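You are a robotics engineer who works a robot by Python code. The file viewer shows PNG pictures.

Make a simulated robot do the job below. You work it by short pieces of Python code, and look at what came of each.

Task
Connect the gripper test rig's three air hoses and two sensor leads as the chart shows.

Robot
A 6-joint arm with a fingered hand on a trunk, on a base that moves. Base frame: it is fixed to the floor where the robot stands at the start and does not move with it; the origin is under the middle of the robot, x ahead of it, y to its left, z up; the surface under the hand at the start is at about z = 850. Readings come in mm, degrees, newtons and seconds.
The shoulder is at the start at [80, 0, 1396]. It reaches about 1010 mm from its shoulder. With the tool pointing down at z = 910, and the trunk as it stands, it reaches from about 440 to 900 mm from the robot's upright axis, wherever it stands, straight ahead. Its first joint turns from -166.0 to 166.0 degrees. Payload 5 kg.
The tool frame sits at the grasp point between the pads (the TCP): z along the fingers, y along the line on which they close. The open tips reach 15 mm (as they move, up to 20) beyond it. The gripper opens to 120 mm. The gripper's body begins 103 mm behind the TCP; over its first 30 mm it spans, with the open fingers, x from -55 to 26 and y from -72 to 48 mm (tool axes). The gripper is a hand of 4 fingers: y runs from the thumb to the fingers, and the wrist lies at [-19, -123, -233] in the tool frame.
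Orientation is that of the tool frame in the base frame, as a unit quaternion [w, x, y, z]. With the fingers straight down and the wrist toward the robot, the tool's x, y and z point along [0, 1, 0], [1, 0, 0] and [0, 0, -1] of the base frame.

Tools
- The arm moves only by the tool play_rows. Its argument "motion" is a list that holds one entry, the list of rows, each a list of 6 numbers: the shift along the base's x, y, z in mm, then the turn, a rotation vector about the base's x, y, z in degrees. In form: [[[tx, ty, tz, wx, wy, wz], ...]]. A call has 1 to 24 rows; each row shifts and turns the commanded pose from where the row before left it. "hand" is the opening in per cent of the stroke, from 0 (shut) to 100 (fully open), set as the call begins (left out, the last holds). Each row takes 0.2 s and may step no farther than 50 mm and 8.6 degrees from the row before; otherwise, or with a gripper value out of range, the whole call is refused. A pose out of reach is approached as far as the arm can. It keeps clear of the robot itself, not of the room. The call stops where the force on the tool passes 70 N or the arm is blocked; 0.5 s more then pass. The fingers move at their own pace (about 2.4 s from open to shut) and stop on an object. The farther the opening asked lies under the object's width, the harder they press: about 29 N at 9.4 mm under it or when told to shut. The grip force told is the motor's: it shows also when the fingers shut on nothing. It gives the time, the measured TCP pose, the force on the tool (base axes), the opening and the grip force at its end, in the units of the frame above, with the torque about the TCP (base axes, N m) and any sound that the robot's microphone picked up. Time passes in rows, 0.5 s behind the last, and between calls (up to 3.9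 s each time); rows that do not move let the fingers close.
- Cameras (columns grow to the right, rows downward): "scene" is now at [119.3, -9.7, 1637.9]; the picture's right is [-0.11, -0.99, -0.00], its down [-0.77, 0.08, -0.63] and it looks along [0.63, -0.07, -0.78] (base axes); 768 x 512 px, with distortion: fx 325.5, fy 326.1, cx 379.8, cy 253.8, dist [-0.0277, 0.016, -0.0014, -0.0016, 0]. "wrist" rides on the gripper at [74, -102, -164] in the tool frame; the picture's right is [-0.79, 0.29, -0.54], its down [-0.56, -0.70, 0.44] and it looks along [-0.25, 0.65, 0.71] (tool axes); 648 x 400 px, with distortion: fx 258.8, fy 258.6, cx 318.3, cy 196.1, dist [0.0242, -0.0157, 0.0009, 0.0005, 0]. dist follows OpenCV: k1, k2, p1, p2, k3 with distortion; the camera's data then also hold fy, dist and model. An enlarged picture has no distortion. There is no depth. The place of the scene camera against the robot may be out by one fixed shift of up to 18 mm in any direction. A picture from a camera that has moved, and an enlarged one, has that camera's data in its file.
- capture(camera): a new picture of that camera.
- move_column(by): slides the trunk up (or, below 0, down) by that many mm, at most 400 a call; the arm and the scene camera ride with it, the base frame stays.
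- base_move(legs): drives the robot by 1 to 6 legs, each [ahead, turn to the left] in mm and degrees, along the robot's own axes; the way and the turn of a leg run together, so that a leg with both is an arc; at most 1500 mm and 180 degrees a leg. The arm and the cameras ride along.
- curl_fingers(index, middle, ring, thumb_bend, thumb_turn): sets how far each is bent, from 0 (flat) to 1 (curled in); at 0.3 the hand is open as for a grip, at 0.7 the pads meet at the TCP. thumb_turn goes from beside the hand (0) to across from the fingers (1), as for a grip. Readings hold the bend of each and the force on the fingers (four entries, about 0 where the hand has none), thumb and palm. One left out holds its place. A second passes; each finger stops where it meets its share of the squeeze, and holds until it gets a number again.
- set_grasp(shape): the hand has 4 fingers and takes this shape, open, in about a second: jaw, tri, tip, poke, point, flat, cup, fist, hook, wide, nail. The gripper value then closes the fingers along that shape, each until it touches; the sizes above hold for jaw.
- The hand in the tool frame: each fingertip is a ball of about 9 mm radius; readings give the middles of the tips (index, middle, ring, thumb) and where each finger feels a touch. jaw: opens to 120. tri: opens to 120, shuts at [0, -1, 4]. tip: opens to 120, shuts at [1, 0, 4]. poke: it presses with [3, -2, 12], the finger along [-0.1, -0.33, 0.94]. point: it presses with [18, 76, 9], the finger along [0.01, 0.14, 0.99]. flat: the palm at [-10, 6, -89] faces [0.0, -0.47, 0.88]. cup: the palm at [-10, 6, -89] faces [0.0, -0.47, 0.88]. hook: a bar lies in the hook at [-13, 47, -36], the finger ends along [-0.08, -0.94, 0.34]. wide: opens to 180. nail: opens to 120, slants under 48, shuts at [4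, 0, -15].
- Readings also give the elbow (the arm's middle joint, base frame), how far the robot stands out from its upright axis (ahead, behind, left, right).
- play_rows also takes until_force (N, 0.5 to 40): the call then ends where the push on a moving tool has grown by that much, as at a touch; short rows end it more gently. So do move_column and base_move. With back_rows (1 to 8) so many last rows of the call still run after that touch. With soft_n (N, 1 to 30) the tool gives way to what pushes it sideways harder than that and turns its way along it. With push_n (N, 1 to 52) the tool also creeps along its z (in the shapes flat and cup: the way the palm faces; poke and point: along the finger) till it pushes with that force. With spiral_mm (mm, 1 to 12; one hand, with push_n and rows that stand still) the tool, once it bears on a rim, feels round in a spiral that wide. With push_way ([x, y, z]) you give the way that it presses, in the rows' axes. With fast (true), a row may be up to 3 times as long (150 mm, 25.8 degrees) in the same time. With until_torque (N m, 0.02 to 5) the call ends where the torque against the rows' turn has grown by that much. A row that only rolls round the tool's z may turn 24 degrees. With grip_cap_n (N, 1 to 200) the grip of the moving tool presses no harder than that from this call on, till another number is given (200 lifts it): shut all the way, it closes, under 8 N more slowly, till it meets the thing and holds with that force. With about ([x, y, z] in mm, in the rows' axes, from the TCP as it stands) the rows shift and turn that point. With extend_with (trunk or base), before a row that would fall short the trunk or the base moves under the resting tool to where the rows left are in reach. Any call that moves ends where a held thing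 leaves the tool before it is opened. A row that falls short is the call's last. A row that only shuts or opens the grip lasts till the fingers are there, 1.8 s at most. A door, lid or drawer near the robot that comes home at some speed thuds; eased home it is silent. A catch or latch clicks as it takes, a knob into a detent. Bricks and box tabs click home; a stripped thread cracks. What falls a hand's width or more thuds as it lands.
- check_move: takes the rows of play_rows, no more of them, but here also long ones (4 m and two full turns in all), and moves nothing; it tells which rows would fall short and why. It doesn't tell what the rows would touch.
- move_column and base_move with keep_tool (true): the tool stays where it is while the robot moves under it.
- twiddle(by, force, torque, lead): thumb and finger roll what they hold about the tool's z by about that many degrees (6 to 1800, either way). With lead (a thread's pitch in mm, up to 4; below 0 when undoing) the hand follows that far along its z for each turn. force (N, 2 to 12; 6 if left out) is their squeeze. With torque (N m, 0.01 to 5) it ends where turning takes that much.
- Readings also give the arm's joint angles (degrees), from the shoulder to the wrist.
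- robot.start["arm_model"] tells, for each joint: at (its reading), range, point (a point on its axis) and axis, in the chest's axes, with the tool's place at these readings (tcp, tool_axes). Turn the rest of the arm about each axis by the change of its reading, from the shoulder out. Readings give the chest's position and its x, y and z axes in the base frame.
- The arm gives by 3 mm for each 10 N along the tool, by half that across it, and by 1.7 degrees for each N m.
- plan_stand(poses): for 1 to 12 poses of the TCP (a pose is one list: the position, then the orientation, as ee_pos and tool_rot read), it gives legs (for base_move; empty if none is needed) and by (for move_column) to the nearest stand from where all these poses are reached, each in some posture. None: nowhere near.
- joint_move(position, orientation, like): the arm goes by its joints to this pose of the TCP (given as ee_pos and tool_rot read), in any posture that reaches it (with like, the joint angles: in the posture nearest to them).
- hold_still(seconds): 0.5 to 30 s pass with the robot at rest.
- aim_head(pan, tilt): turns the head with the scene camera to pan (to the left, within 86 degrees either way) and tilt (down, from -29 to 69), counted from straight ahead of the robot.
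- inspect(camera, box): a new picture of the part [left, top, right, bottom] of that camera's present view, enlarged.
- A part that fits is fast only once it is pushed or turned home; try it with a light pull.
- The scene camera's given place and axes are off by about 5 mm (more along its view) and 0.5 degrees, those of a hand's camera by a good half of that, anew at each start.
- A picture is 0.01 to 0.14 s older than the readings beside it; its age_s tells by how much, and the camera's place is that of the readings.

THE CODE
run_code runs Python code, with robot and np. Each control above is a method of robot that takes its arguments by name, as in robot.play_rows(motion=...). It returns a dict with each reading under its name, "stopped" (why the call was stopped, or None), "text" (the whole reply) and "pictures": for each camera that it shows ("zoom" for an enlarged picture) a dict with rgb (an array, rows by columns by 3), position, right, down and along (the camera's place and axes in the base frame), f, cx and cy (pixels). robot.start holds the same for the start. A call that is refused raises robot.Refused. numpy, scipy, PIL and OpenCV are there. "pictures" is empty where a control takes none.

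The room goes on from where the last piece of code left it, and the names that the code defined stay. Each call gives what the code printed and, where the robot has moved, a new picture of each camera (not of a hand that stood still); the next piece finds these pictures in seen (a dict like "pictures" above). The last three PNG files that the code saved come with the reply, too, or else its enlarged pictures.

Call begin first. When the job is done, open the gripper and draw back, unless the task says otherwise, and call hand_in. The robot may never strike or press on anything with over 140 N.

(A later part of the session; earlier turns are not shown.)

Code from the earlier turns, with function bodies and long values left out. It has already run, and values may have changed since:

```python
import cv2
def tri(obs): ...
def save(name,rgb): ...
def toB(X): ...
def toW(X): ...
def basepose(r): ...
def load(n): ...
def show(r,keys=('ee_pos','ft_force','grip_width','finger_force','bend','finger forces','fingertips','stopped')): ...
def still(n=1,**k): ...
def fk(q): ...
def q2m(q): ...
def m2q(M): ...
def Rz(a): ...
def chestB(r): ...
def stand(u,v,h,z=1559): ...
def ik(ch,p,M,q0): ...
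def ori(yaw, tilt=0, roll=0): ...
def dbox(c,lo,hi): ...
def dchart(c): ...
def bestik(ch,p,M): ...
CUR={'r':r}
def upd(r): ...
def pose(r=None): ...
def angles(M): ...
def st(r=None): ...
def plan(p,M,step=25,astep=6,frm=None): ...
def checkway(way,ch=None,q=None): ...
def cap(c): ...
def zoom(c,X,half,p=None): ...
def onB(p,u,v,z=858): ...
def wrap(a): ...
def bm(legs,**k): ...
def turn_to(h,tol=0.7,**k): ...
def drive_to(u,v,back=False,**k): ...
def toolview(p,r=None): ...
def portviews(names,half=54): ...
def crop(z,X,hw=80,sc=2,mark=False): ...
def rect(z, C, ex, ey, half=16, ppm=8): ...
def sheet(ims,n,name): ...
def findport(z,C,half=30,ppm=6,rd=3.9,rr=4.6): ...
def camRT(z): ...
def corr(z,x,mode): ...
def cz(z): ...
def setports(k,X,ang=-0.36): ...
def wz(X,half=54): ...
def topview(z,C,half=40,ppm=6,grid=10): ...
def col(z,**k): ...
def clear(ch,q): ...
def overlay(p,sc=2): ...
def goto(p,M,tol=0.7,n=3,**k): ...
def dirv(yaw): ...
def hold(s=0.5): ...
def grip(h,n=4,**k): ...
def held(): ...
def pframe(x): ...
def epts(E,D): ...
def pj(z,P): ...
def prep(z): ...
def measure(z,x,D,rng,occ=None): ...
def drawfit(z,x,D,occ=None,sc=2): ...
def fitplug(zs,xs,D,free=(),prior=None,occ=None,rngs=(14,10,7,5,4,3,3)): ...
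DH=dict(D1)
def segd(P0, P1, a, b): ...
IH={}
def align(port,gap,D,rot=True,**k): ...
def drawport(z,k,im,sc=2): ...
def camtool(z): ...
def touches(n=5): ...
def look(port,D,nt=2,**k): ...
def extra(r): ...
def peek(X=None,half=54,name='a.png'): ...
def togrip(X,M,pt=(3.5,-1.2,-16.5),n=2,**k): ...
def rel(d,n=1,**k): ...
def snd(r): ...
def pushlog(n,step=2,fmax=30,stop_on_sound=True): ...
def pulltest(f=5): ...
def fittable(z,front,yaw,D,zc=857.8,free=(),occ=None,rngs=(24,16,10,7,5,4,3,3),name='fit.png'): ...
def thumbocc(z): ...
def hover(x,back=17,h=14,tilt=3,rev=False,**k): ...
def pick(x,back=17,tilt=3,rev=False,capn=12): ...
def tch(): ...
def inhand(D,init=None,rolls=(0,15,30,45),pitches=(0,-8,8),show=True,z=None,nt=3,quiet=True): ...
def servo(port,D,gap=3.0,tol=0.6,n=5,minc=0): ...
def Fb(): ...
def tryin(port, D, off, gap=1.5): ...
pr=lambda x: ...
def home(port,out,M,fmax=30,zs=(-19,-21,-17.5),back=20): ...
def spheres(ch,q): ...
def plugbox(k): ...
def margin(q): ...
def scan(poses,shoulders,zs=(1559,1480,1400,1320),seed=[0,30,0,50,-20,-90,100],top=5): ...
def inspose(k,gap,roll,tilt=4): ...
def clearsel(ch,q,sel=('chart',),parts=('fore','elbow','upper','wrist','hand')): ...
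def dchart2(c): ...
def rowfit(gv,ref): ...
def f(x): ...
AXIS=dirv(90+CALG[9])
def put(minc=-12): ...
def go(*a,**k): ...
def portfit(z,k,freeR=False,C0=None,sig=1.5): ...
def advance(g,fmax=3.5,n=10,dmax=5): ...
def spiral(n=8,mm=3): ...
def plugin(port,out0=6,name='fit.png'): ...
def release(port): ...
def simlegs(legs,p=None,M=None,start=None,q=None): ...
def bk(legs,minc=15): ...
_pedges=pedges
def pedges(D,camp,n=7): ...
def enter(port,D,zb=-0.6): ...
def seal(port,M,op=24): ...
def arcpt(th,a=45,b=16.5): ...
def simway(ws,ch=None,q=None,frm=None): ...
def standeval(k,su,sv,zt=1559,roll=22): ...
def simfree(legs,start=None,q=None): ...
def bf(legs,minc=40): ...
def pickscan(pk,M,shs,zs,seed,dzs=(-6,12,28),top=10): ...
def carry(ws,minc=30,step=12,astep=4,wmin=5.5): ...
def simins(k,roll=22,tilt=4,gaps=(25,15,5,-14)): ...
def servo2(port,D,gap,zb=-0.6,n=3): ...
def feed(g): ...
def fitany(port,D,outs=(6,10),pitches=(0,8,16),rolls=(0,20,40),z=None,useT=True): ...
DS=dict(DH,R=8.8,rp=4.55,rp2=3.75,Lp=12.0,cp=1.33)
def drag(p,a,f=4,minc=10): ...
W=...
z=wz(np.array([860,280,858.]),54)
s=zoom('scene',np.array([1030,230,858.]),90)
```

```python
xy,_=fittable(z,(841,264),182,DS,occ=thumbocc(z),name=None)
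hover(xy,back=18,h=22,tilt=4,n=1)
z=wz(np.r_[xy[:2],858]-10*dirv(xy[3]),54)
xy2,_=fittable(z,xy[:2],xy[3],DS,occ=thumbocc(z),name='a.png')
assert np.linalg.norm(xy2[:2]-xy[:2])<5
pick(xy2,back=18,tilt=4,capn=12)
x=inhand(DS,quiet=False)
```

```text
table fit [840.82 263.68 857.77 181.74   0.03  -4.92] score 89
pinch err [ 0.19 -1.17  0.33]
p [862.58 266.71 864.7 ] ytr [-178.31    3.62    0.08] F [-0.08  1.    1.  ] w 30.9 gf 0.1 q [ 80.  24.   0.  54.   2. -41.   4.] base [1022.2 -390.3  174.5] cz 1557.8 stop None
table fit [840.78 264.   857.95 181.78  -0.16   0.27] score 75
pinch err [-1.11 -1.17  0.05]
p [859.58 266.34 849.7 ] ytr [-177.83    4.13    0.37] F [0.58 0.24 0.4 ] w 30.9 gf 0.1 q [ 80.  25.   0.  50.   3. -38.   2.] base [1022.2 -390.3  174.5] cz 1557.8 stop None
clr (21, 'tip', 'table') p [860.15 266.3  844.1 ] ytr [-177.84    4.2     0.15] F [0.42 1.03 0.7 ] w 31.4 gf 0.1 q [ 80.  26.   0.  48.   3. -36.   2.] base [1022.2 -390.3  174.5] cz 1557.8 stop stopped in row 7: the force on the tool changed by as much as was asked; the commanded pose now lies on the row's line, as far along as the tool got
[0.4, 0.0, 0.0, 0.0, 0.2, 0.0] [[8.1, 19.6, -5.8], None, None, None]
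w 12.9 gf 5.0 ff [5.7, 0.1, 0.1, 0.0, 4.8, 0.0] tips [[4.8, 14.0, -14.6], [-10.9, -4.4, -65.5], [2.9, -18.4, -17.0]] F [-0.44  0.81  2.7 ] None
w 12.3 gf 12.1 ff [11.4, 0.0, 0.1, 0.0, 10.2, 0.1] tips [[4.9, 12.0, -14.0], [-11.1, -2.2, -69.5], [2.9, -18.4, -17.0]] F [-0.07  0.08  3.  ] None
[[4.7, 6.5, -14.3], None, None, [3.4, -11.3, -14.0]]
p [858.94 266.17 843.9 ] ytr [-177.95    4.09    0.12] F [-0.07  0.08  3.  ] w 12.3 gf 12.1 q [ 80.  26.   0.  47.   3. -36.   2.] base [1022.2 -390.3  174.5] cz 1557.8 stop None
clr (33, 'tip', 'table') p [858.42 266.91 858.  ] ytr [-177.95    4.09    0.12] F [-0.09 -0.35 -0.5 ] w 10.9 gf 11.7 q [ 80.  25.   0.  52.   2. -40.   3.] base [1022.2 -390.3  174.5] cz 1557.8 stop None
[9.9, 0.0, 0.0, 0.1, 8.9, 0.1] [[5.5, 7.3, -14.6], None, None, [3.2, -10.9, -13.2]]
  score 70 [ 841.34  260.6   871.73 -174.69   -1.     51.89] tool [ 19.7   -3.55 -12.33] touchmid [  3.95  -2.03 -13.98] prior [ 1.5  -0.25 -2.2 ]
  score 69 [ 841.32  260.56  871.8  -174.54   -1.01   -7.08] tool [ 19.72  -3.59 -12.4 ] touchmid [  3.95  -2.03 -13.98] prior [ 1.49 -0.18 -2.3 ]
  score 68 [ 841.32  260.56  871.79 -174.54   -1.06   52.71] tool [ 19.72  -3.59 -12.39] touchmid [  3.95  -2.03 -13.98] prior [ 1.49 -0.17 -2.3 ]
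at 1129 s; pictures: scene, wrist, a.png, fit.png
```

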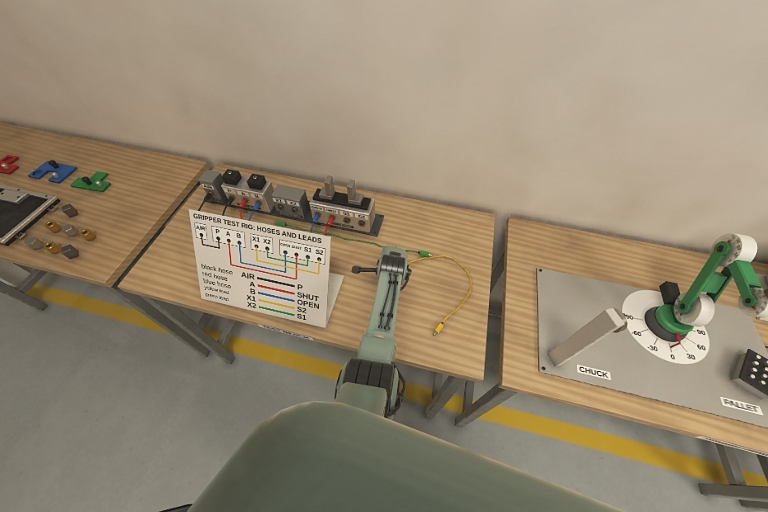

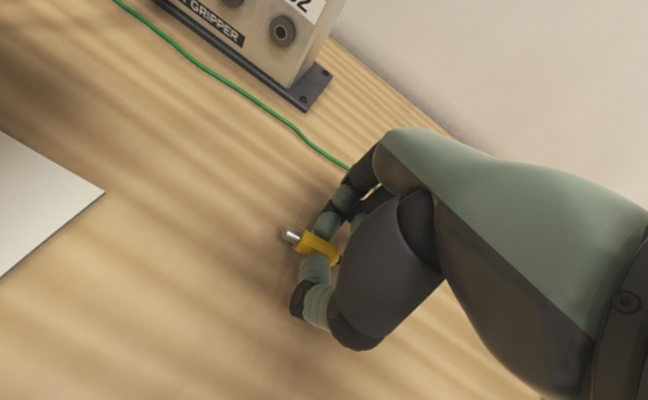

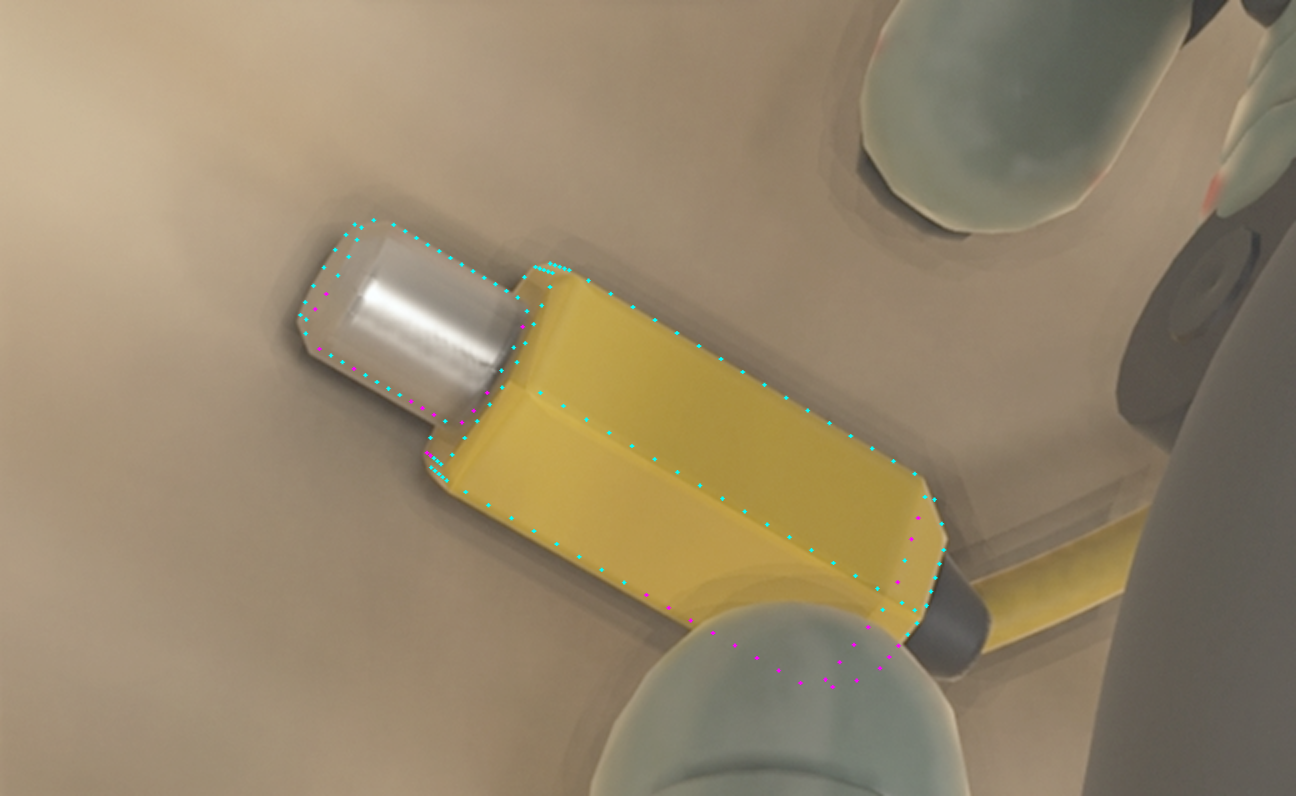

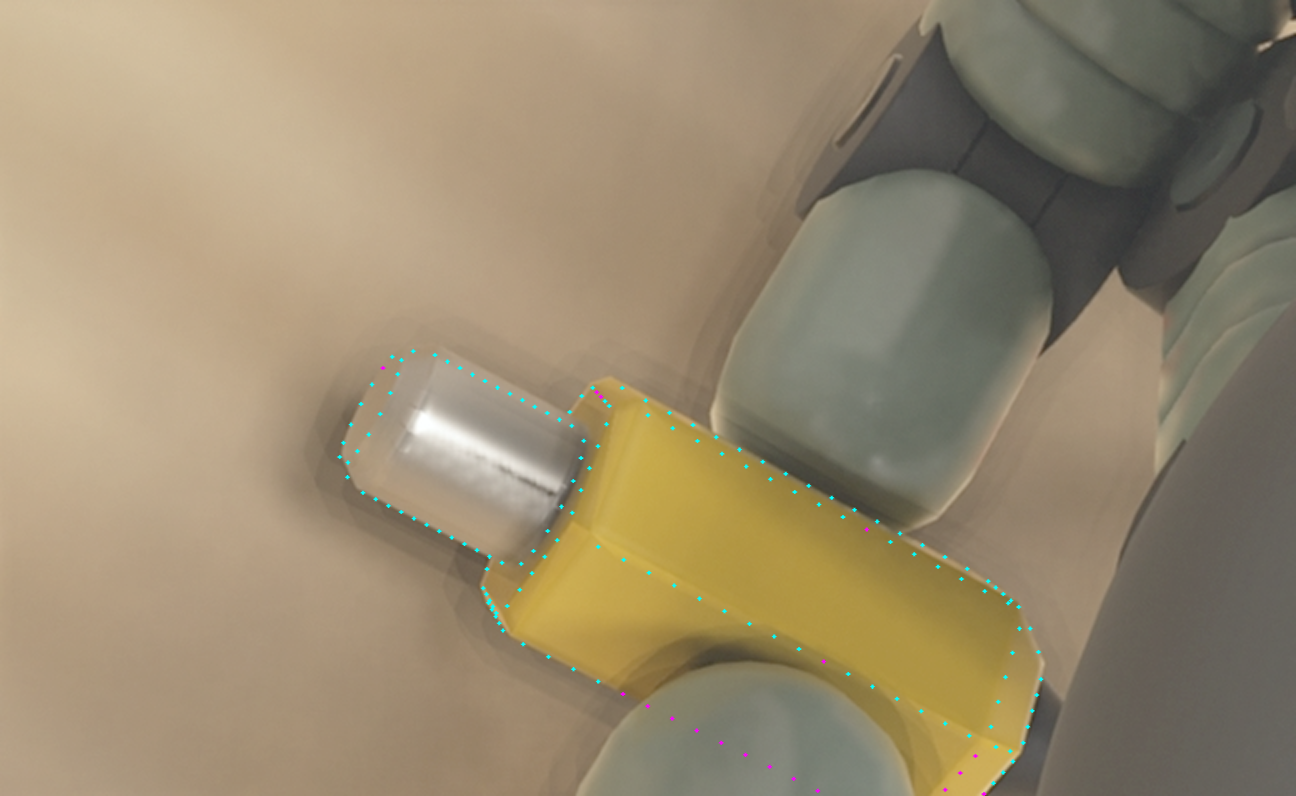

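```python
xx,D2=fittable(z,xy2[:2],xy2[3],dict(DS,rp=5.0,rp2=4.1),free=('rp','rp2','Lp','cp','R'),occ=thumbocc(z),name='a.png');print({k:round(float(v),2) for k,v in D2.items()})
ROOT=np.array([1060,130,858.])
W=[([850,290,960],(175,8,5)),([800,325,1040],(140,10,15)),([700,335,1050],(115,10,22)),([620,335,1050],(110,10,22))]
frm,q=simway(W)
u,v,h=basepose(CUR['r'])
print(simlegs([[0,173-h],[400,0]],p=frm[0],M=frm[1],q=q))
for su in (330,380,420,460): print(su,[(sv,standeval('X1',su,sv)) for sv in (-270,-262,-255)])
```

```text
table fit [840.75 263.8  857.79 181.91  -0.17  -0.01] score 89
{'R': 9.06, 'cf': 0.8, 'Lb': 28.78, 'Lt': 3.53, 'Rt': 5.75, 'rp': 4.87, 'Lp': 12.01, 'cp': 1.45, 'rp2': 3.65}
[850, 290, 960] (175, 8, 5) (54, 'cam', 'chart') 0.0 5 [ 79.  28.   0.  66.   1. -61.  13.] hose 283
[800, 325, 1040] (140, 10, 15) (63, 'cam', 'chart') 0.0 7 [ 72.  41.   0.  59. -13. -79.  57.] hose 372
[700, 335, 1050] (115, 10, 22) (86, 'finger', 'jaws') 0.0 8 [ 64.  55.   0.  33. -15. -79.  92.] hose 457
[620, 335, 1050] (110, 10, 22) (81, 'finger', 'jaws') 13.5 14 [ 58.  65.   0.  12. -17. -69. 107.] hose 522
{'end': array([ 625., -342.,  173.]), 'clear': (40, 'finger', 'jaws'), 'ikerr': 61.0, 'leg': 419, 'margin': 43, 'q': array([ 89.,  69.,   0.,   2., -11., -71.,  71.])}
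330 [(-270, [11, 47, 38, 52, 22, 49]), (-262, [8, 50, 36, 41, 30, 45]), (-255, [6, 53, 35, 33, 35, 43])]
380 [(-270, [10, 49, 36, 47, 26, 46]), (-262, [7, 52, 35, 37, 32, 43]), (-255, [4, 54, 34, 31, 37, 41])]
420 [(-270, [10, 48, 35, 47, 25, 46]), (-262, [7, 51, 34, 38, 32, 42]), (-255, [5, 54, 33, 31, 37, 40])]
460 [(-270, [12, 47, 34, 53, 21, 47]), (-262, [8, 50, 33, 41, 30, 42]), (-255, [6, 53, 32, 34, 35, 40])]
at 1129 s; pictures: a.png
```

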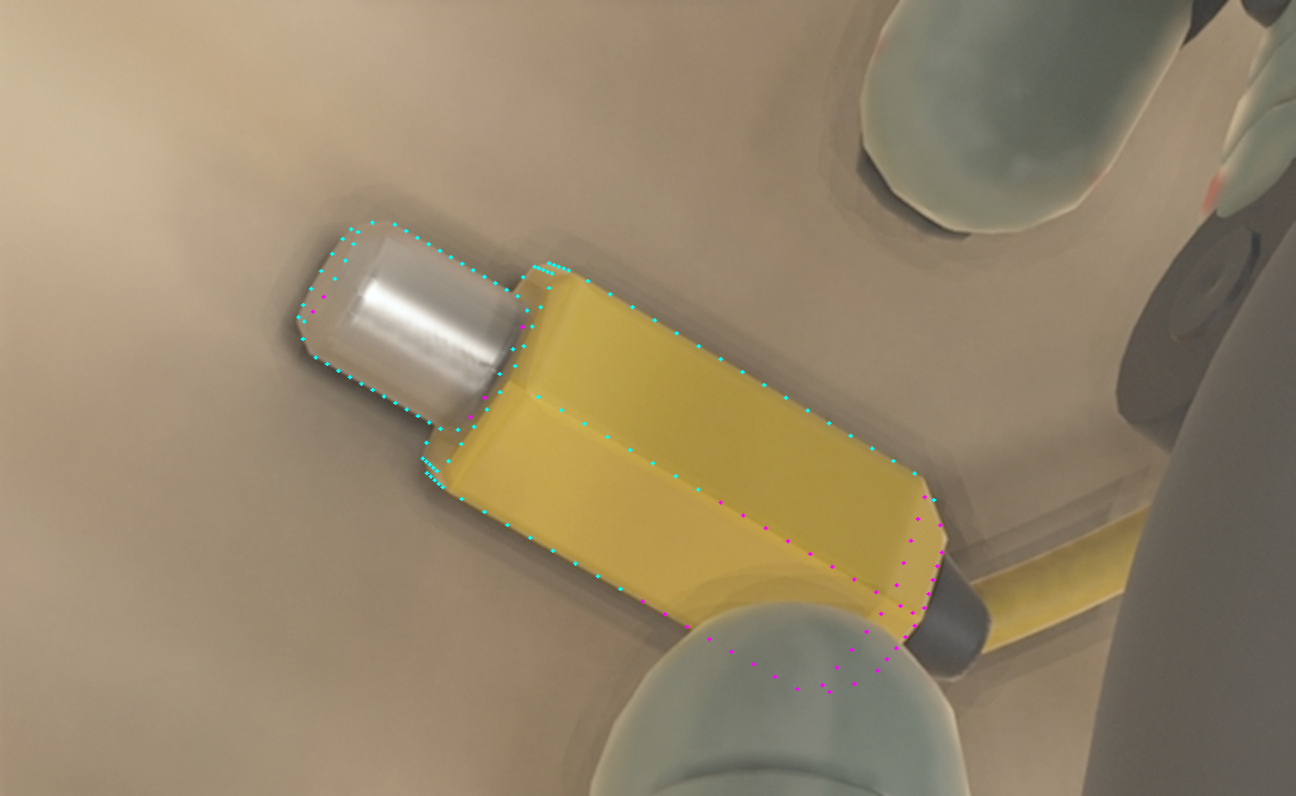

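```python
DS=dict(DH,R=8.9,rp=4.9,rp2=3.65,Lp=12.0,cp=1.45)
carry([([850,290,960],(175,8,5)),([800,325,1040],(140,10,15)),([720,325,1060],(125,12,20))],wmin=4.5)
u,v,h=basepose(CUR['r']);a=np.degrees(np.arctan2(-279-v,477-u));print(a)
turn_to(a,0.8,keep_tool=True)
bk([[330,0]]);tch()
carry([([530,330,1060],(115,12,20))],wmin=4.5)
u,v,h=basepose(CUR['r']);a=np.degrees(np.arctan2(-279-v,477-u));print(a,np.hypot(u-477,v+279))
```

```text
clr (54, 'cam', 'chart') p [850.22 288.58 961.6 ] ytr [174.99   7.86   4.98] F [-0.16 -0.27 -0.5 ] w 8.8 gf 12.1 q [ 79.  28.   0.  66.   1. -61.  13.] base [1022.2 -390.3  174.5] cz 1557.8 stop None
   w 8.8 [10.0, 0.0, 0.0, 0.1, 10.3, 0.0] [[5.7, 6.1, -13.2], None, None, [4.5, -10.2, -12.7]]
clr (61, 'cam', 'chart') p [ 800.59  325.54 1039.5 ] ytr [140.25  10.21  14.9 ] F [0.09 1.41 0.7 ] w 8.6 gf 11.8 q [ 72.  40.   0.  59. -12. -79.  57.] base [1022.2 -390.3  174.5] cz 1557.8 stop None
   w 8.6 [9.6, 0.0, 0.0, 0.0, 10.1, 0.0] [[4.9, 5.4, -12.6], None, None, [5.4, -10.3, -12.5]]
clr (90, 'palm', 'chart') p [ 721.25  323.86 1057.8 ] ytr [124.83  12.08  20.19] F [-0.56  0.18 -0.2 ] w 8.1 gf 11.9 q [ 66.  46.   0.  51. -14. -83.  80.] base [1022.2 -390.3  174.5] cz 1557.8 stop None
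   w 8.1 [9.4, 0.1, 0.0, 0.0, 9.8, 0.1] [[4.7, 5.1, -13.2], None, None, [5.4, -10.0, -13.3]]
168.45800203610779
{'end': array([ 700., -325.,  168.]), 'clear': (89, 'palm', 'chart'), 'ikerr': 0.0, 'leg': 424, 'margin': 23, 'q': array([ 89.,  30.,   0.,  81.,  -5., -92.,  49.])}
p [ 740.04  323.04 1057.1 ] ytr [124.13  11.88  20.17] F [-0.86 -0.08 -0.5 ] w 7.9 gf 11.7 q [ 89.  30.   0.  82.  -5. -92.  49.] base [ 715.4 -323.   168. ] cz 1557.1 stop None
   w 7.9 [9.6, 0.1, 0.0, 0.1, 10.2, 0.0] [[4.9, 5.2, -12.5], None, None, [4.0, -9.5, -13.8]]
clr (84, 'finger', 'jaws') p [ 531.66  331.07 1062.2 ] ytr [115.01  11.9   19.8 ] F [0.22 0.06 0.1 ] w 7.9 gf 12.4 q [ 67.  30.   0.  81. -15. -97.  78.] base [ 715.5 -323.1  168. ] cz 1557.1 stop None
   w 7.9 [9.8, 0.1, 0.0, 0.0, 10.5, 0.1] [[5.3, 5.9, -13.6], None, None, [3.7, -10.3, -13.8]]
169.51803544835798 242.52602345320207
at 1149 s; pictures: scene, wrist
```

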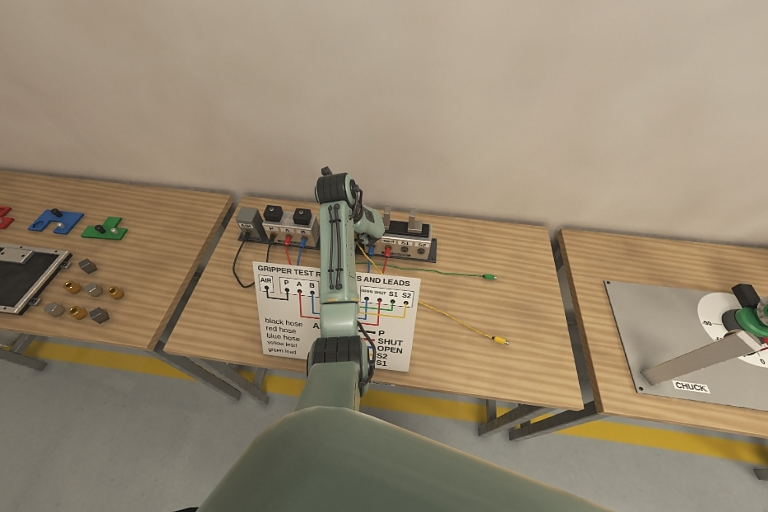

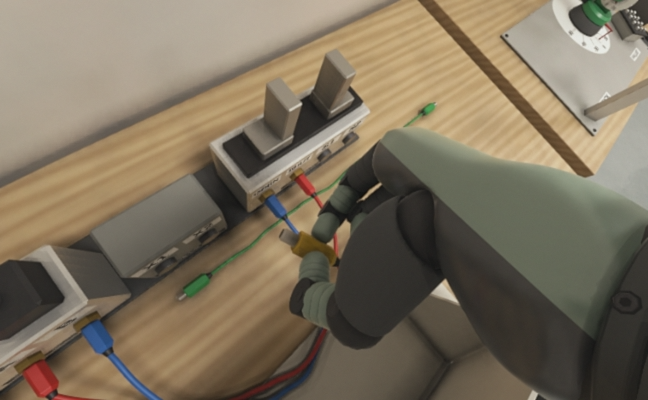

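```python
bk([[0,1.5],[242,0]]);tch()
u,v,h=basepose(CUR['r']);print('shoulder',u+80*np.cos(np.radians(h)),v+80*np.sin(np.radians(h)))
x=inhand(DS,quiet=False,pitches=(0,8,-8),nt=4);print(IH['rel'][0],IH['rel'][1][:,0].round(3))
simins('X1',tilt=2);simins('X1',tilt=6)
```

```text
{'end': array([ 478., -279.,  170.]), 'clear': (86, 'finger', 'jaws'), 'ikerr': 0.0, 'leg': 513, 'margin': 17, 'q': array([ 93.,  25.,   0.,  90.,  -8., -96.,  55.])}
p [ 534.61  330.59 1062.5 ] ytr [114.89  12.02  19.99] F [0.04 0.56 0.2 ] w 7.9 gf 12.0 q [ 93.  25.   0.  90.  -8. -96.  55.] base [ 477.8 -278.6  169.7] cz 1558.2 stop None
   w 7.9 [9.7, 0.0, 0.0, 0.0, 10.4, 0.0] [[4.9, 6.5, -13.1], None, None, [4.0, -9.3, -13.6]]
shoulder 399.0651048711883 -264.2576145438325
  score 62 [ 529.64  346.96 1074.93  112.17    5.18   65.59] tool [19.94 -2.98 -8.63] touchmid [  4.64  -1.94 -13.44] prior [ 3.14 -3.16  0.52]
  score 62 [ 529.63  346.96 1075.    112.22    5.25   66.04] tool [19.96 -3.01 -8.69] touchmid [  4.64  -1.94 -13.44] prior [ 3.17 -3.11  0.47]
  score 62 [ 529.65  346.97 1074.93  112.18    5.18    6.29] tool [19.95 -2.97 -8.63] touchmid [  4.64  -1.94 -13.44] prior [ 3.12 -3.16  0.51]
[19.94 -2.98 -8.63] [0.99 0.01 0.1 ]
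25 err 0.0 chart 13 (13, 'fore', 'chart') [ 79.  34.   0.  49. -15. -81.  94.]
15 err 0.0 chart 18 (18, 'fore', 'chart') [ 79.  36.   0.  44. -15. -80.  95.]
5 err 0.0 chart 27 (27, 'fore', 'chart') [ 79.  39.   0.  39. -15. -77.  95.]
-14 err 0.0 chart 51 (16, 'finger', 'sens') [ 79.  46.   0.  25. -16. -71.  97.]
25 err 0.0 chart 2 (2, 'fore', 'chart') [ 79.  31.   0.  53. -15. -80.  96.]
15 err 0.0 chart 8 (8, 'fore', 'chart') [ 79.  33.   0.  49. -16. -78.  97.]
5 err 0.0 chart 13 (13, 'fore', 'chart') [ 79.  35.   0.  45. -16. -76.  97.]
-14 err 0.0 chart 30 (17, 'finger', 'sens') [ 79.  41.   0.  35. -16. -72.  99.]
at 1156 s; pictures: scene, wrist, fit.png
```

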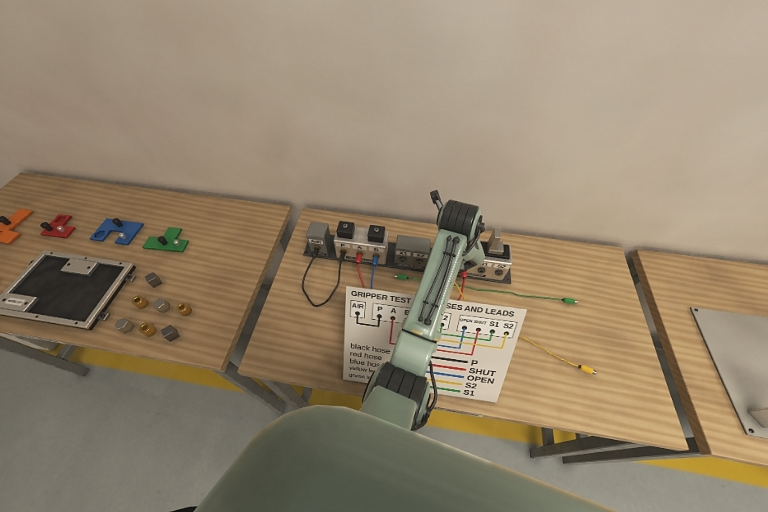

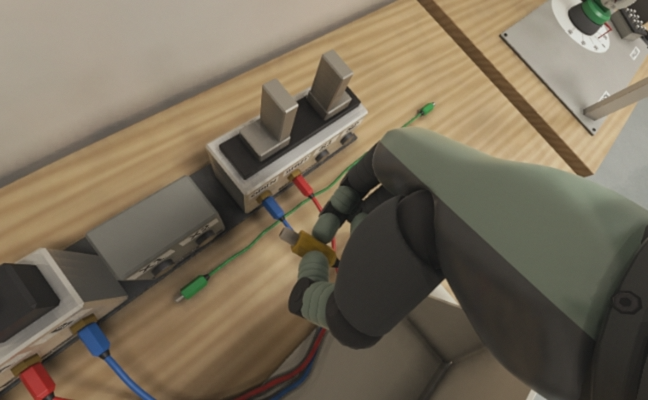

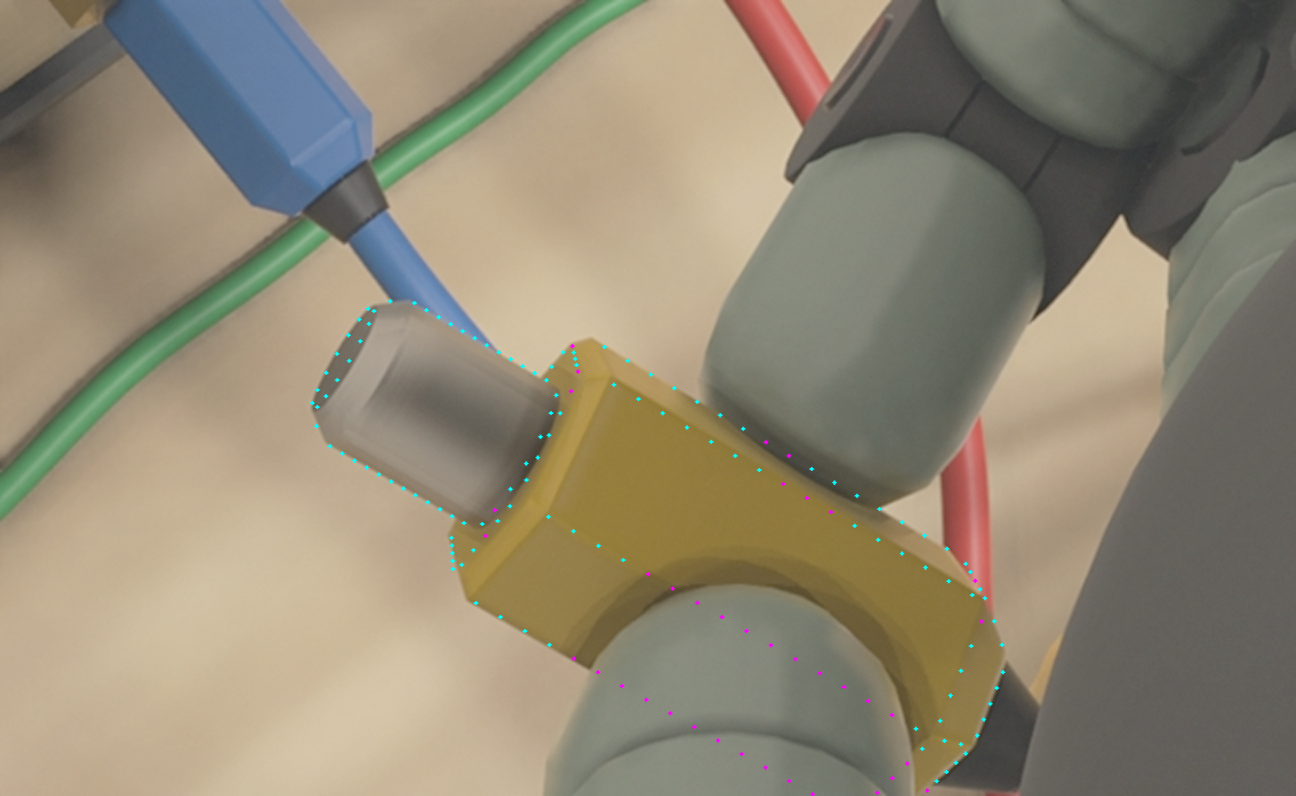

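```python
pX,MX=inspose('X1',20,22)
W3=[([470,345,1010],(100,8,21)),(pX+[0,0,40],(90,4,22))]
carry(W3,minc=12,wmin=4.5)
x=inhand(DS,quiet=False,pitches=(0,4,8,-4),rolls=(0,12,24,36,48),nt=6);print(IH['rel'][0],IH['rel'][1][:,0].round(3))
```

```text
clr (65, 'fore', 'chart') p [ 470.6   346.32 1008.  ] ytr [100.18   7.92  20.91] F [ 0.57  0.1  -1.  ] w 7.9 gf 12.0 q [ 84.  27.   0.  79. -14. -95.  77.] base [ 478.  -278.6  169.7] cz 1558.2 stop None
   w 7.9 [9.7, 0.0, 0.0, 0.1, 10.2, 0.0] [[4.8, 5.7, -13.2], None, None, [3.7, -10.2, -14.5]]
clr (30, 'fore', 'chart') p [418.6  360.47 937.5 ] ytr [89.95  3.86 21.84] F [-0.01 -0.14 -0.5 ] w 7.9 gf 12.0 q [ 78.  32.   0.  58. -15. -87.  93.] base [ 478.  -278.6  169.7] cz 1557.6 stop None
   w 7.9 [9.8, 0.0, 0.1, 0.0, 10.4, 0.1] [[5.4, 5.4, -13.1], None, None, [4.9, -9.7, -12.7]]
  score 63 [419.81 379.39 946.87  91.37  -1.99  66.47] tool [19.53 -3.26 -8.34] touchmid [  4.51  -2.05 -12.92] prior [ 2.63 -2.92 -0.38]
  score 63 [419.83 379.38 946.81  91.38  -2.04  66.75] tool [19.51 -3.22 -8.29] touchmid [  4.51  -2.05 -12.92] prior [ 2.55 -2.96 -0.38]
  score 63 [419.83 379.37 946.79  91.41  -1.96  66.6 ] tool [19.51 -3.21 -8.28] touchmid [  4.51  -2.05 -12.92] prior [ 2.5  -2.99 -0.41]
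[19.53 -3.26 -8.34] [ 0.99 -0.01  0.11]
at 1163 s; pictures: scene, wrist, fit.png
```

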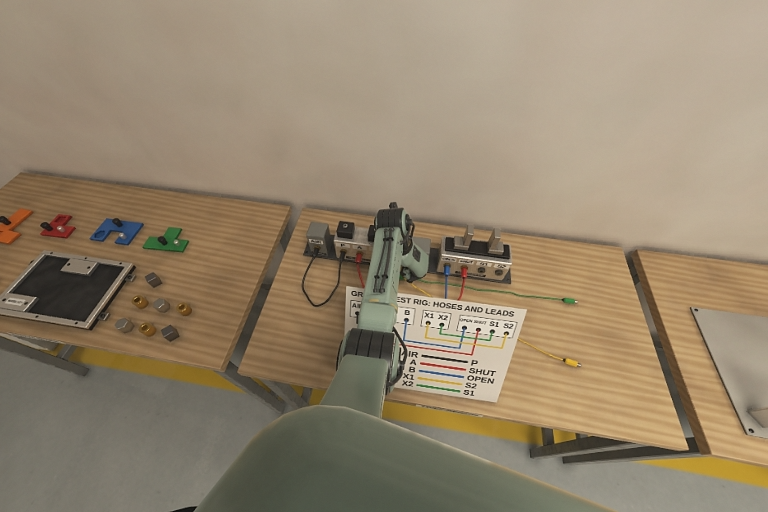

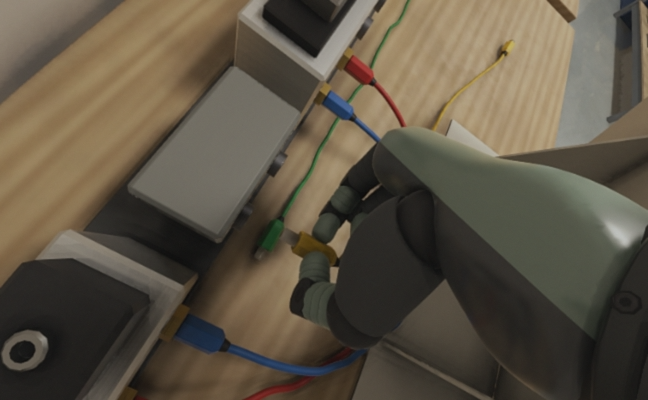

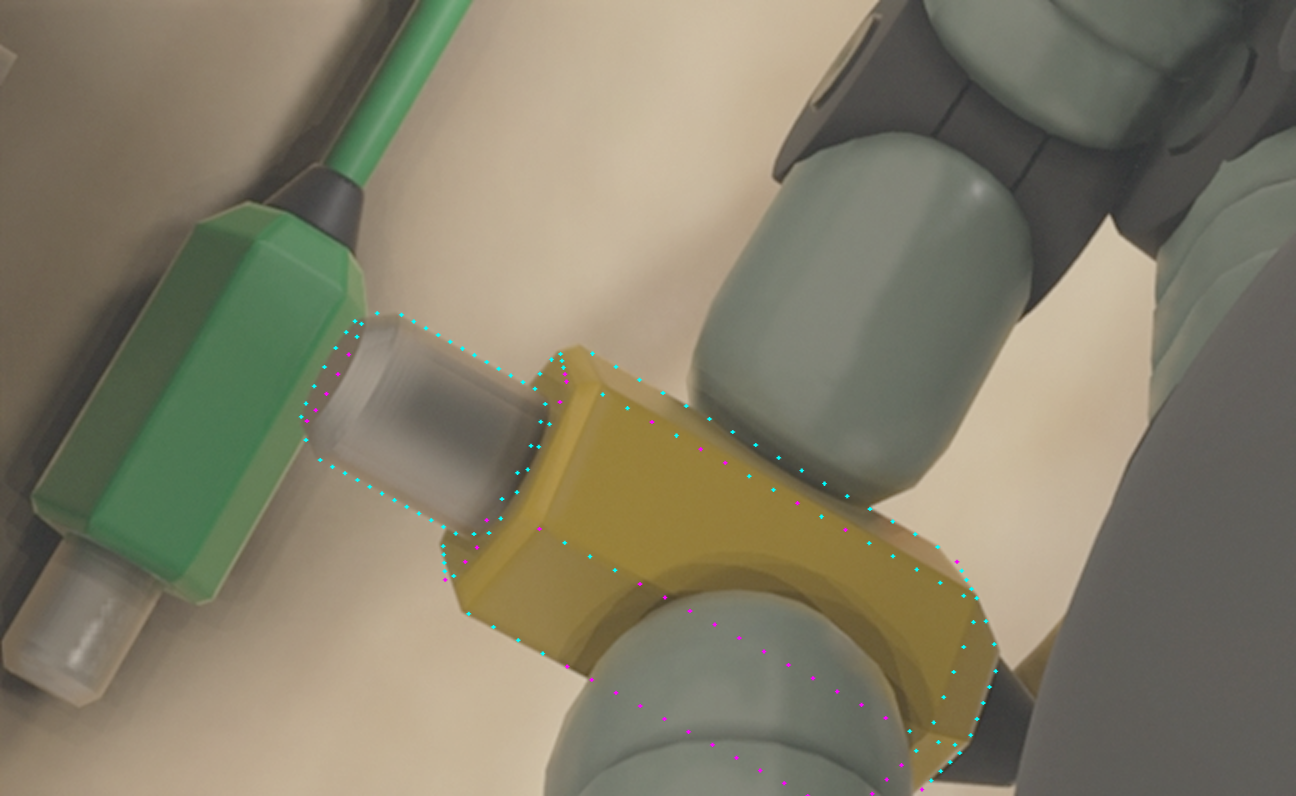

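```python
zt_=z
for cf in (0.8,1.4,2.0):
    pr=lambda x:np.array([(x[2]-857.8)*6,x[4]*3,x[5]*.5])
    xs,D2,sc=fitplug([zt_],[xy2],dict(DS,cf=cf),free=tuple(DS),prior=[pr],occ=[thumbocc(zt_)],rngs=(7,5,4,3,3,3));print(cf,xs[0],sc,{k:round(float(v),2) for k,v in D2.items()})
def big(z,X,hw=110,sc=4,g=.7):
    c=pj(z,np.array([X]))[0];x0,y0=int(max(0,c[0]-hw)),int(max(0,c[1]-hw*.8))
    im=z['rgb'][y0:y0+int(1.6*hw),x0:x0+2*hw].astype(float);im=(im-im.min())/(im.max()-im.min())
    return cv2.resize((255*im**g).astype(np.uint8),None,fx=sc,fy=sc,interpolation=cv2.INTER_CUBIC)
save('a.png',big(zt_,xy2[:3]));save('b.png',big(IH['z'],IH['x'][:3]))
```

```text
0.8 [840.75 263.8  857.8  181.94  -0.14  -0.09] [88.13918193898058] {'R': 9.07, 'cf': 0.86, 'Lb': 28.78, 'Lt': 3.53, 'Rt': 5.75, 'rp': 4.86, 'Lp': 12.03, 'cp': 1.45, 'rp2': 3.54}
1.4 [840.76 263.81 857.8  181.92  -0.15  -0.09] [88.92547313082443] {'R': 9.07, 'cf': 0.87, 'Lb': 28.78, 'Lt': 3.53, 'Rt': 5.75, 'rp': 4.86, 'Lp': 12.03, 'cp': 1.41, 'rp2': 3.56}
2.0 [840.91 263.78 857.8  182.02   0.13   0.37] [79.7686340669706] {'R': 9.11, 'cf': 1.95, 'Lb': 28.78, 'Lt': 3.53, 'Rt': 5.75, 'rp': 4.85, 'Lp': 12.2, 'cp': 1.4, 'rp2': 3.5}
at 1163 s; pictures: a.png, b.png
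```

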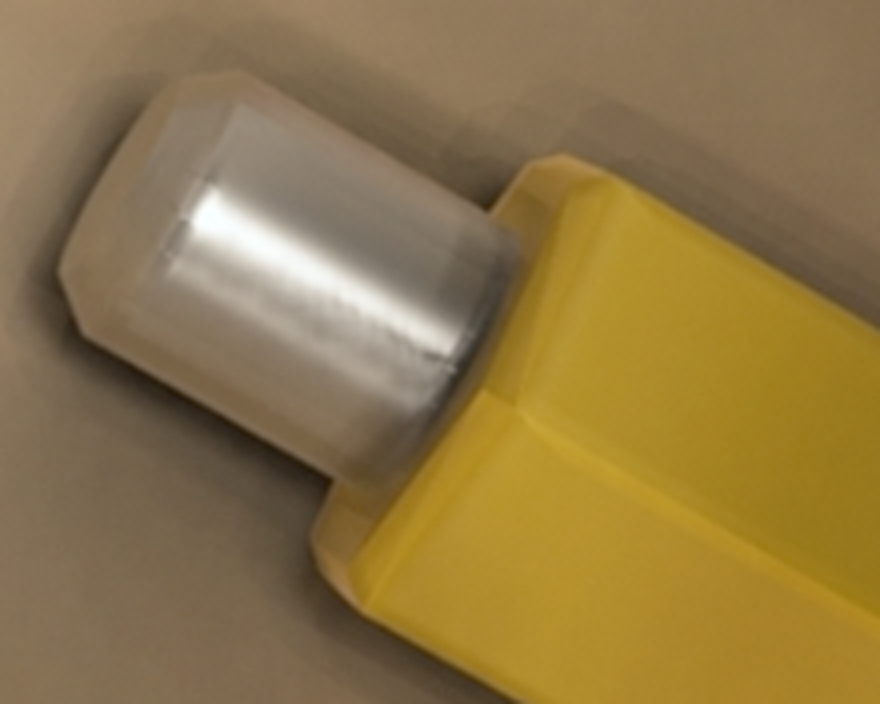

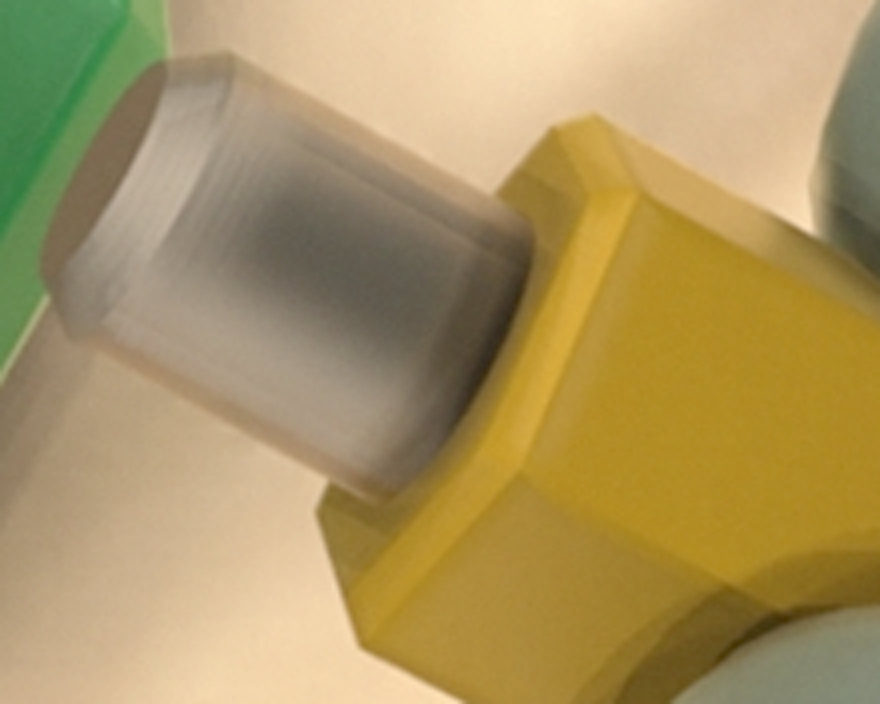

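```python
_pedges_hose=pedges
def pedges(D,camp,n=7):
    if D['rp']<4.2: return _pedges_hose(D,camp,n)
    out=[]
    for fa,fb,s,w in _pedges(D,camp,n):
        a,b=fa(D),fb(D)
        if abs(a[0]-D['Lp'])<1e-6 and abs(b[0]-D['Lp'])<1e-6: w=1.3
        out.append((fa,fb,s,w))
    return out
z=IH['z'];p,M=camtool(z)
for cf in (1.1,1.4):
    pr=lambda x:np.array([(x[2]-857.8)*6,x[4]*3,x[5]*.5])
    xs,D2,sc=fitplug([zt_],[xy2],dict(DS,cf=cf,R=9.0,rp=4.86,rp2=3.55),free=tuple(DS),prior=[pr],occ=[thumbocc(zt_)],rngs=(3,3,2,2,2));print(cf,xs[0],sc,{k:round(float(v),2) for k,v in D2.items()})
T,sd=touches(6);mid=p+M@T.mean(0);print(T.mean(0))
def prior(x):
    o,Mp=pframe(x);w=mid-o;e=(w-Mp[:,0]*(w@Mp[:,0]));return np.array([e@M[:,1]/0.5,e@M[:,2]/1.2])
x0=IH['x'].copy();cam=toB(z['position']);rd=(x0[:3]-cam)/np.linalg.norm(x0[:3]-cam)
for dp in (0,3,6):
  for dd in (0,-3):
    xx=x0.copy();xx[4]+=dp;xx[:3]+=rd*dd+AXIS*0.4
    xs,D3,sc=fitplug([z],[xx],dict(DS,cf=1.35,R=9.0,rp=4.86,rp2=3.55),free=('cf','R','Lb'),prior=[prior],occ=[IH['occ']],rngs=(5,4,3,3,2,2,2));o,Mp=pframe(xs[0])
    print(dp,dd,xs[0],round(sc[0]),(o-p)@M,(Mp[:,0]@M).round(3),prior(xs[0]),{k:round(float(D3[k]),2) for k in ('cf','R','Lb')})
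save('fit.png',drawfit(z,xs[0],D3,IH['occ']))
```

```text
1.1 [840.78 263.81 857.8  182.14   0.08  -0.37] [84.45618999905665] {'R': 9.1, 'cf': 1.19, 'Lb': 28.78, 'Lt': 3.53, 'Rt': 5.75, 'rp': 4.86, 'Lp': 12.08, 'cp': 1.3, 'rp2': 3.46}
1.4 [840.78 263.8  857.8  182.12   0.07  -0.34] [84.57856065381954] {'R': 9.11, 'cf': 1.23, 'Lb': 28.78, 'Lt': 3.53, 'Rt': 5.75, 'rp': 4.85, 'Lp': 12.08, 'cp': 1.3, 'rp2': 3.46}
[  4.51  -2.05 -13.03]
0 0 [420.08 379.35 945.15  90.43  -6.47  70.11] 75 [19.39 -2.36 -6.85] [0.98 0.03 0.17] [ 1.7  -2.89] {'cf': 1.3, 'R': 9.2, 'Lb': 28.99}
0 -3 [419.86 380.35 946.38  91.5   -1.12  70.08] 71 [20.46 -3.03 -7.84] [ 0.99 -0.02  0.09] [ 1.39 -3.04] {'cf': 2.65, 'R': 9.16, 'Lb': 30.07}
3 0 [419.69 379.48 947.6   92.11   1.92  69.92] 89 [19.66 -3.64 -8.96] [ 1.   -0.05  0.05] [ 1.74 -2.76] {'cf': 1.16, 'R': 9.1, 'Lb': 29.19}
3 -3 [419.86 380.34 946.32  91.48  -1.11  66.49] 69 [20.45 -3.01 -7.79] [ 0.99 -0.02  0.09] [ 1.34 -3.09] {'cf': 2.73, 'R': 8.96, 'Lb': 30.09}
6 0 [419.74 379.41 947.19  92.13   2.14  66.68] 72 [19.56 -3.45 -8.61] [ 1.   -0.05  0.05] [ 1.29 -3.11] {'cf': 1.15, 'R': 8.96, 'Lb': 27.64}
6 -3 [419.7  379.45 947.54  92.11   1.87  69.89] 90 [19.62 -3.61 -8.91] [ 1.   -0.05  0.05] [ 1.68 -2.8 ] {'cf': 1.15, 'R': 9.1, 'Lb': 29.18}
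at 1166 s; pictures: scene, wrist, fit.png
```

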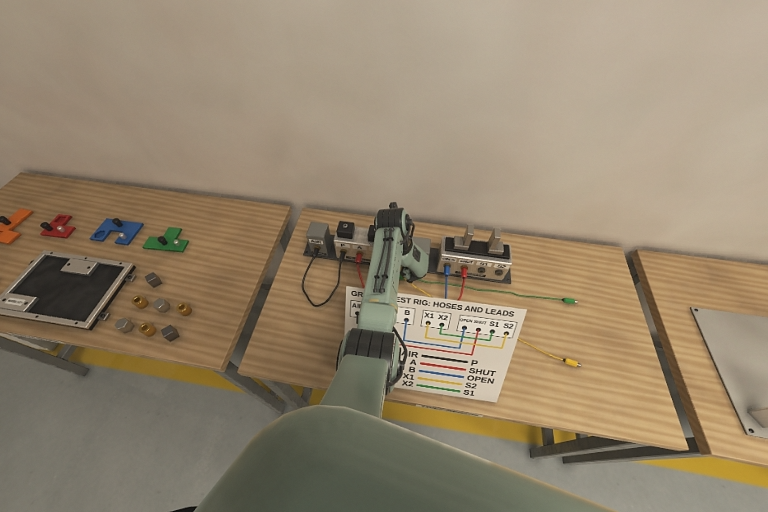

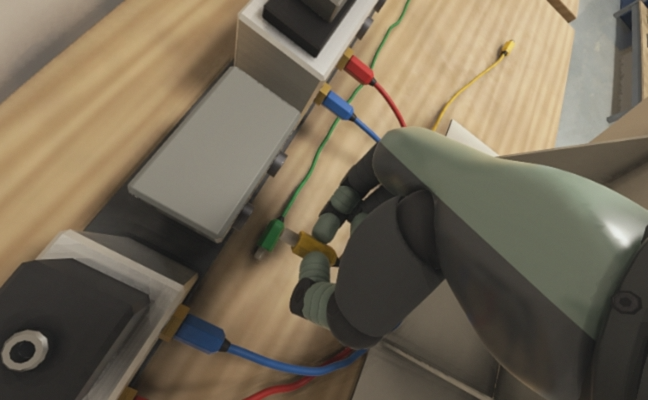

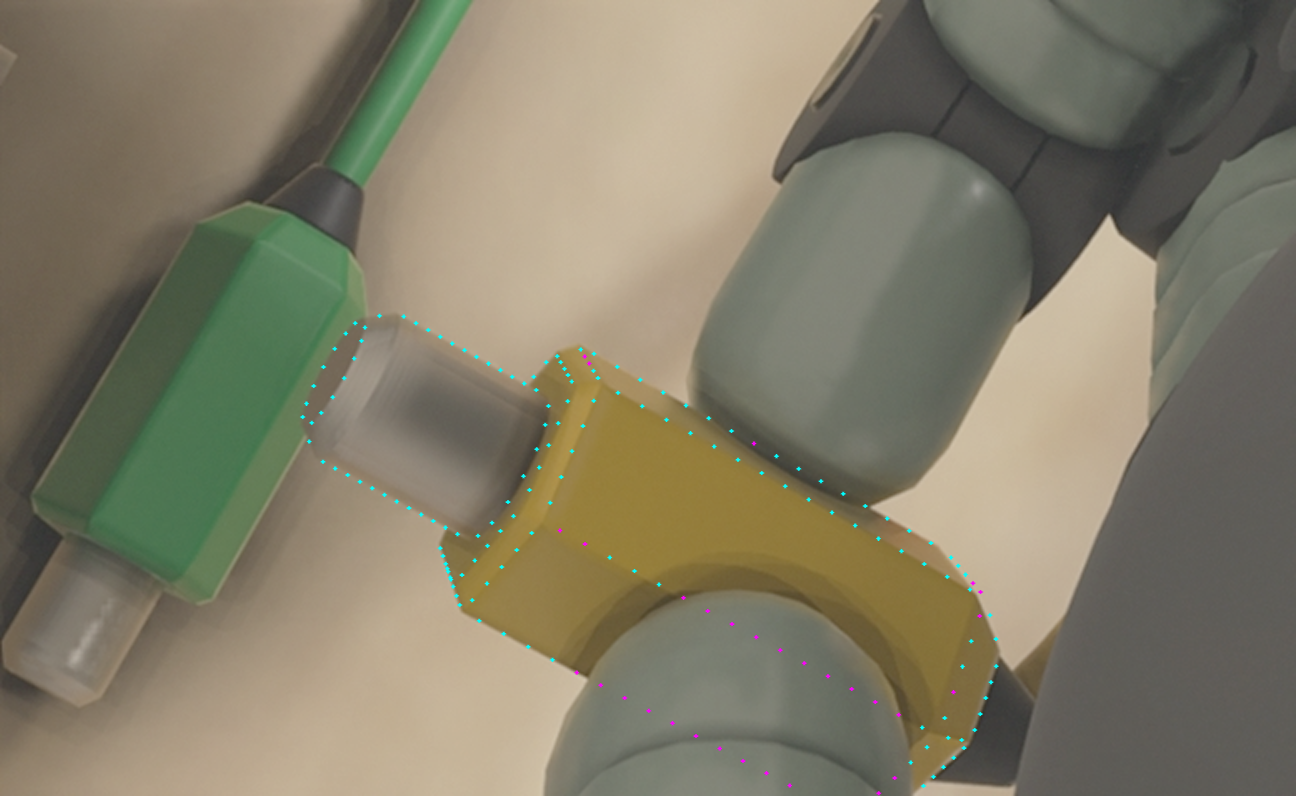

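```python
DS=dict(DH,R=9.1,cf=1.17,Lb=29.15,rp=4.86,rp2=3.5,Lp=12.05,cp=1.35)
o,Mp=pframe(xs[0]);IH['rel']=((o-p)@M,M.T@Mp)
x=inhand(DS,init=IH['rel'],quiet=False)
align('X1',16,DS)
e=look('X1',DS);print('chart',clearsel(chestB(CUR['r']),CUR['r']['joint angles']))
```

```text
score 80 [419.71 379.4  947.46  91.98   1.86  69.9 ] tool [19.57 -3.57 -8.85] touchmid [  4.27  -1.8  -12.93] prior [ 2.68 -3.32 -1.71]
  score 80 [419.7  379.42 947.51  91.99   1.9   69.89] tool [19.59 -3.59 -8.89] touchmid [  4.27  -1.8  -12.93] prior [ 2.73 -3.29 -1.73]
  score 80 [419.71 379.41 947.47  91.98   1.87  69.93] tool [19.58 -3.57 -8.86] touchmid [  4.27  -1.8  -12.93] prior [ 2.69 -3.31 -1.71]
clr (24, 'fore', 'chart') p [422.89 368.48 902.8 ] ytr [87.16  2.11 22.04] F [-0.31 -0.4  -0.4 ] w 7.8 gf 12.2 q [ 79.  37.   0.  44. -15. -80.  97.] base [ 477.9 -278.6  169.7] cz 1557.8 stop None
  score 72 [424.31 388.24 913.71  89.97   1.35  70.59] tool [19.8  -4.06 -9.59] touchmid [  4.65  -1.8  -13.2 ] prior [ 3.64 -3.09 -2.  ]
ERR [  2.7  -16.37   4.16] yaw 90.0 pitch 1.4 port shift [-2.05  1.96 -1.71] R 11.85 w 7.8
chart 22
at 1170 s; pictures: scene, wrist, fit.png
```

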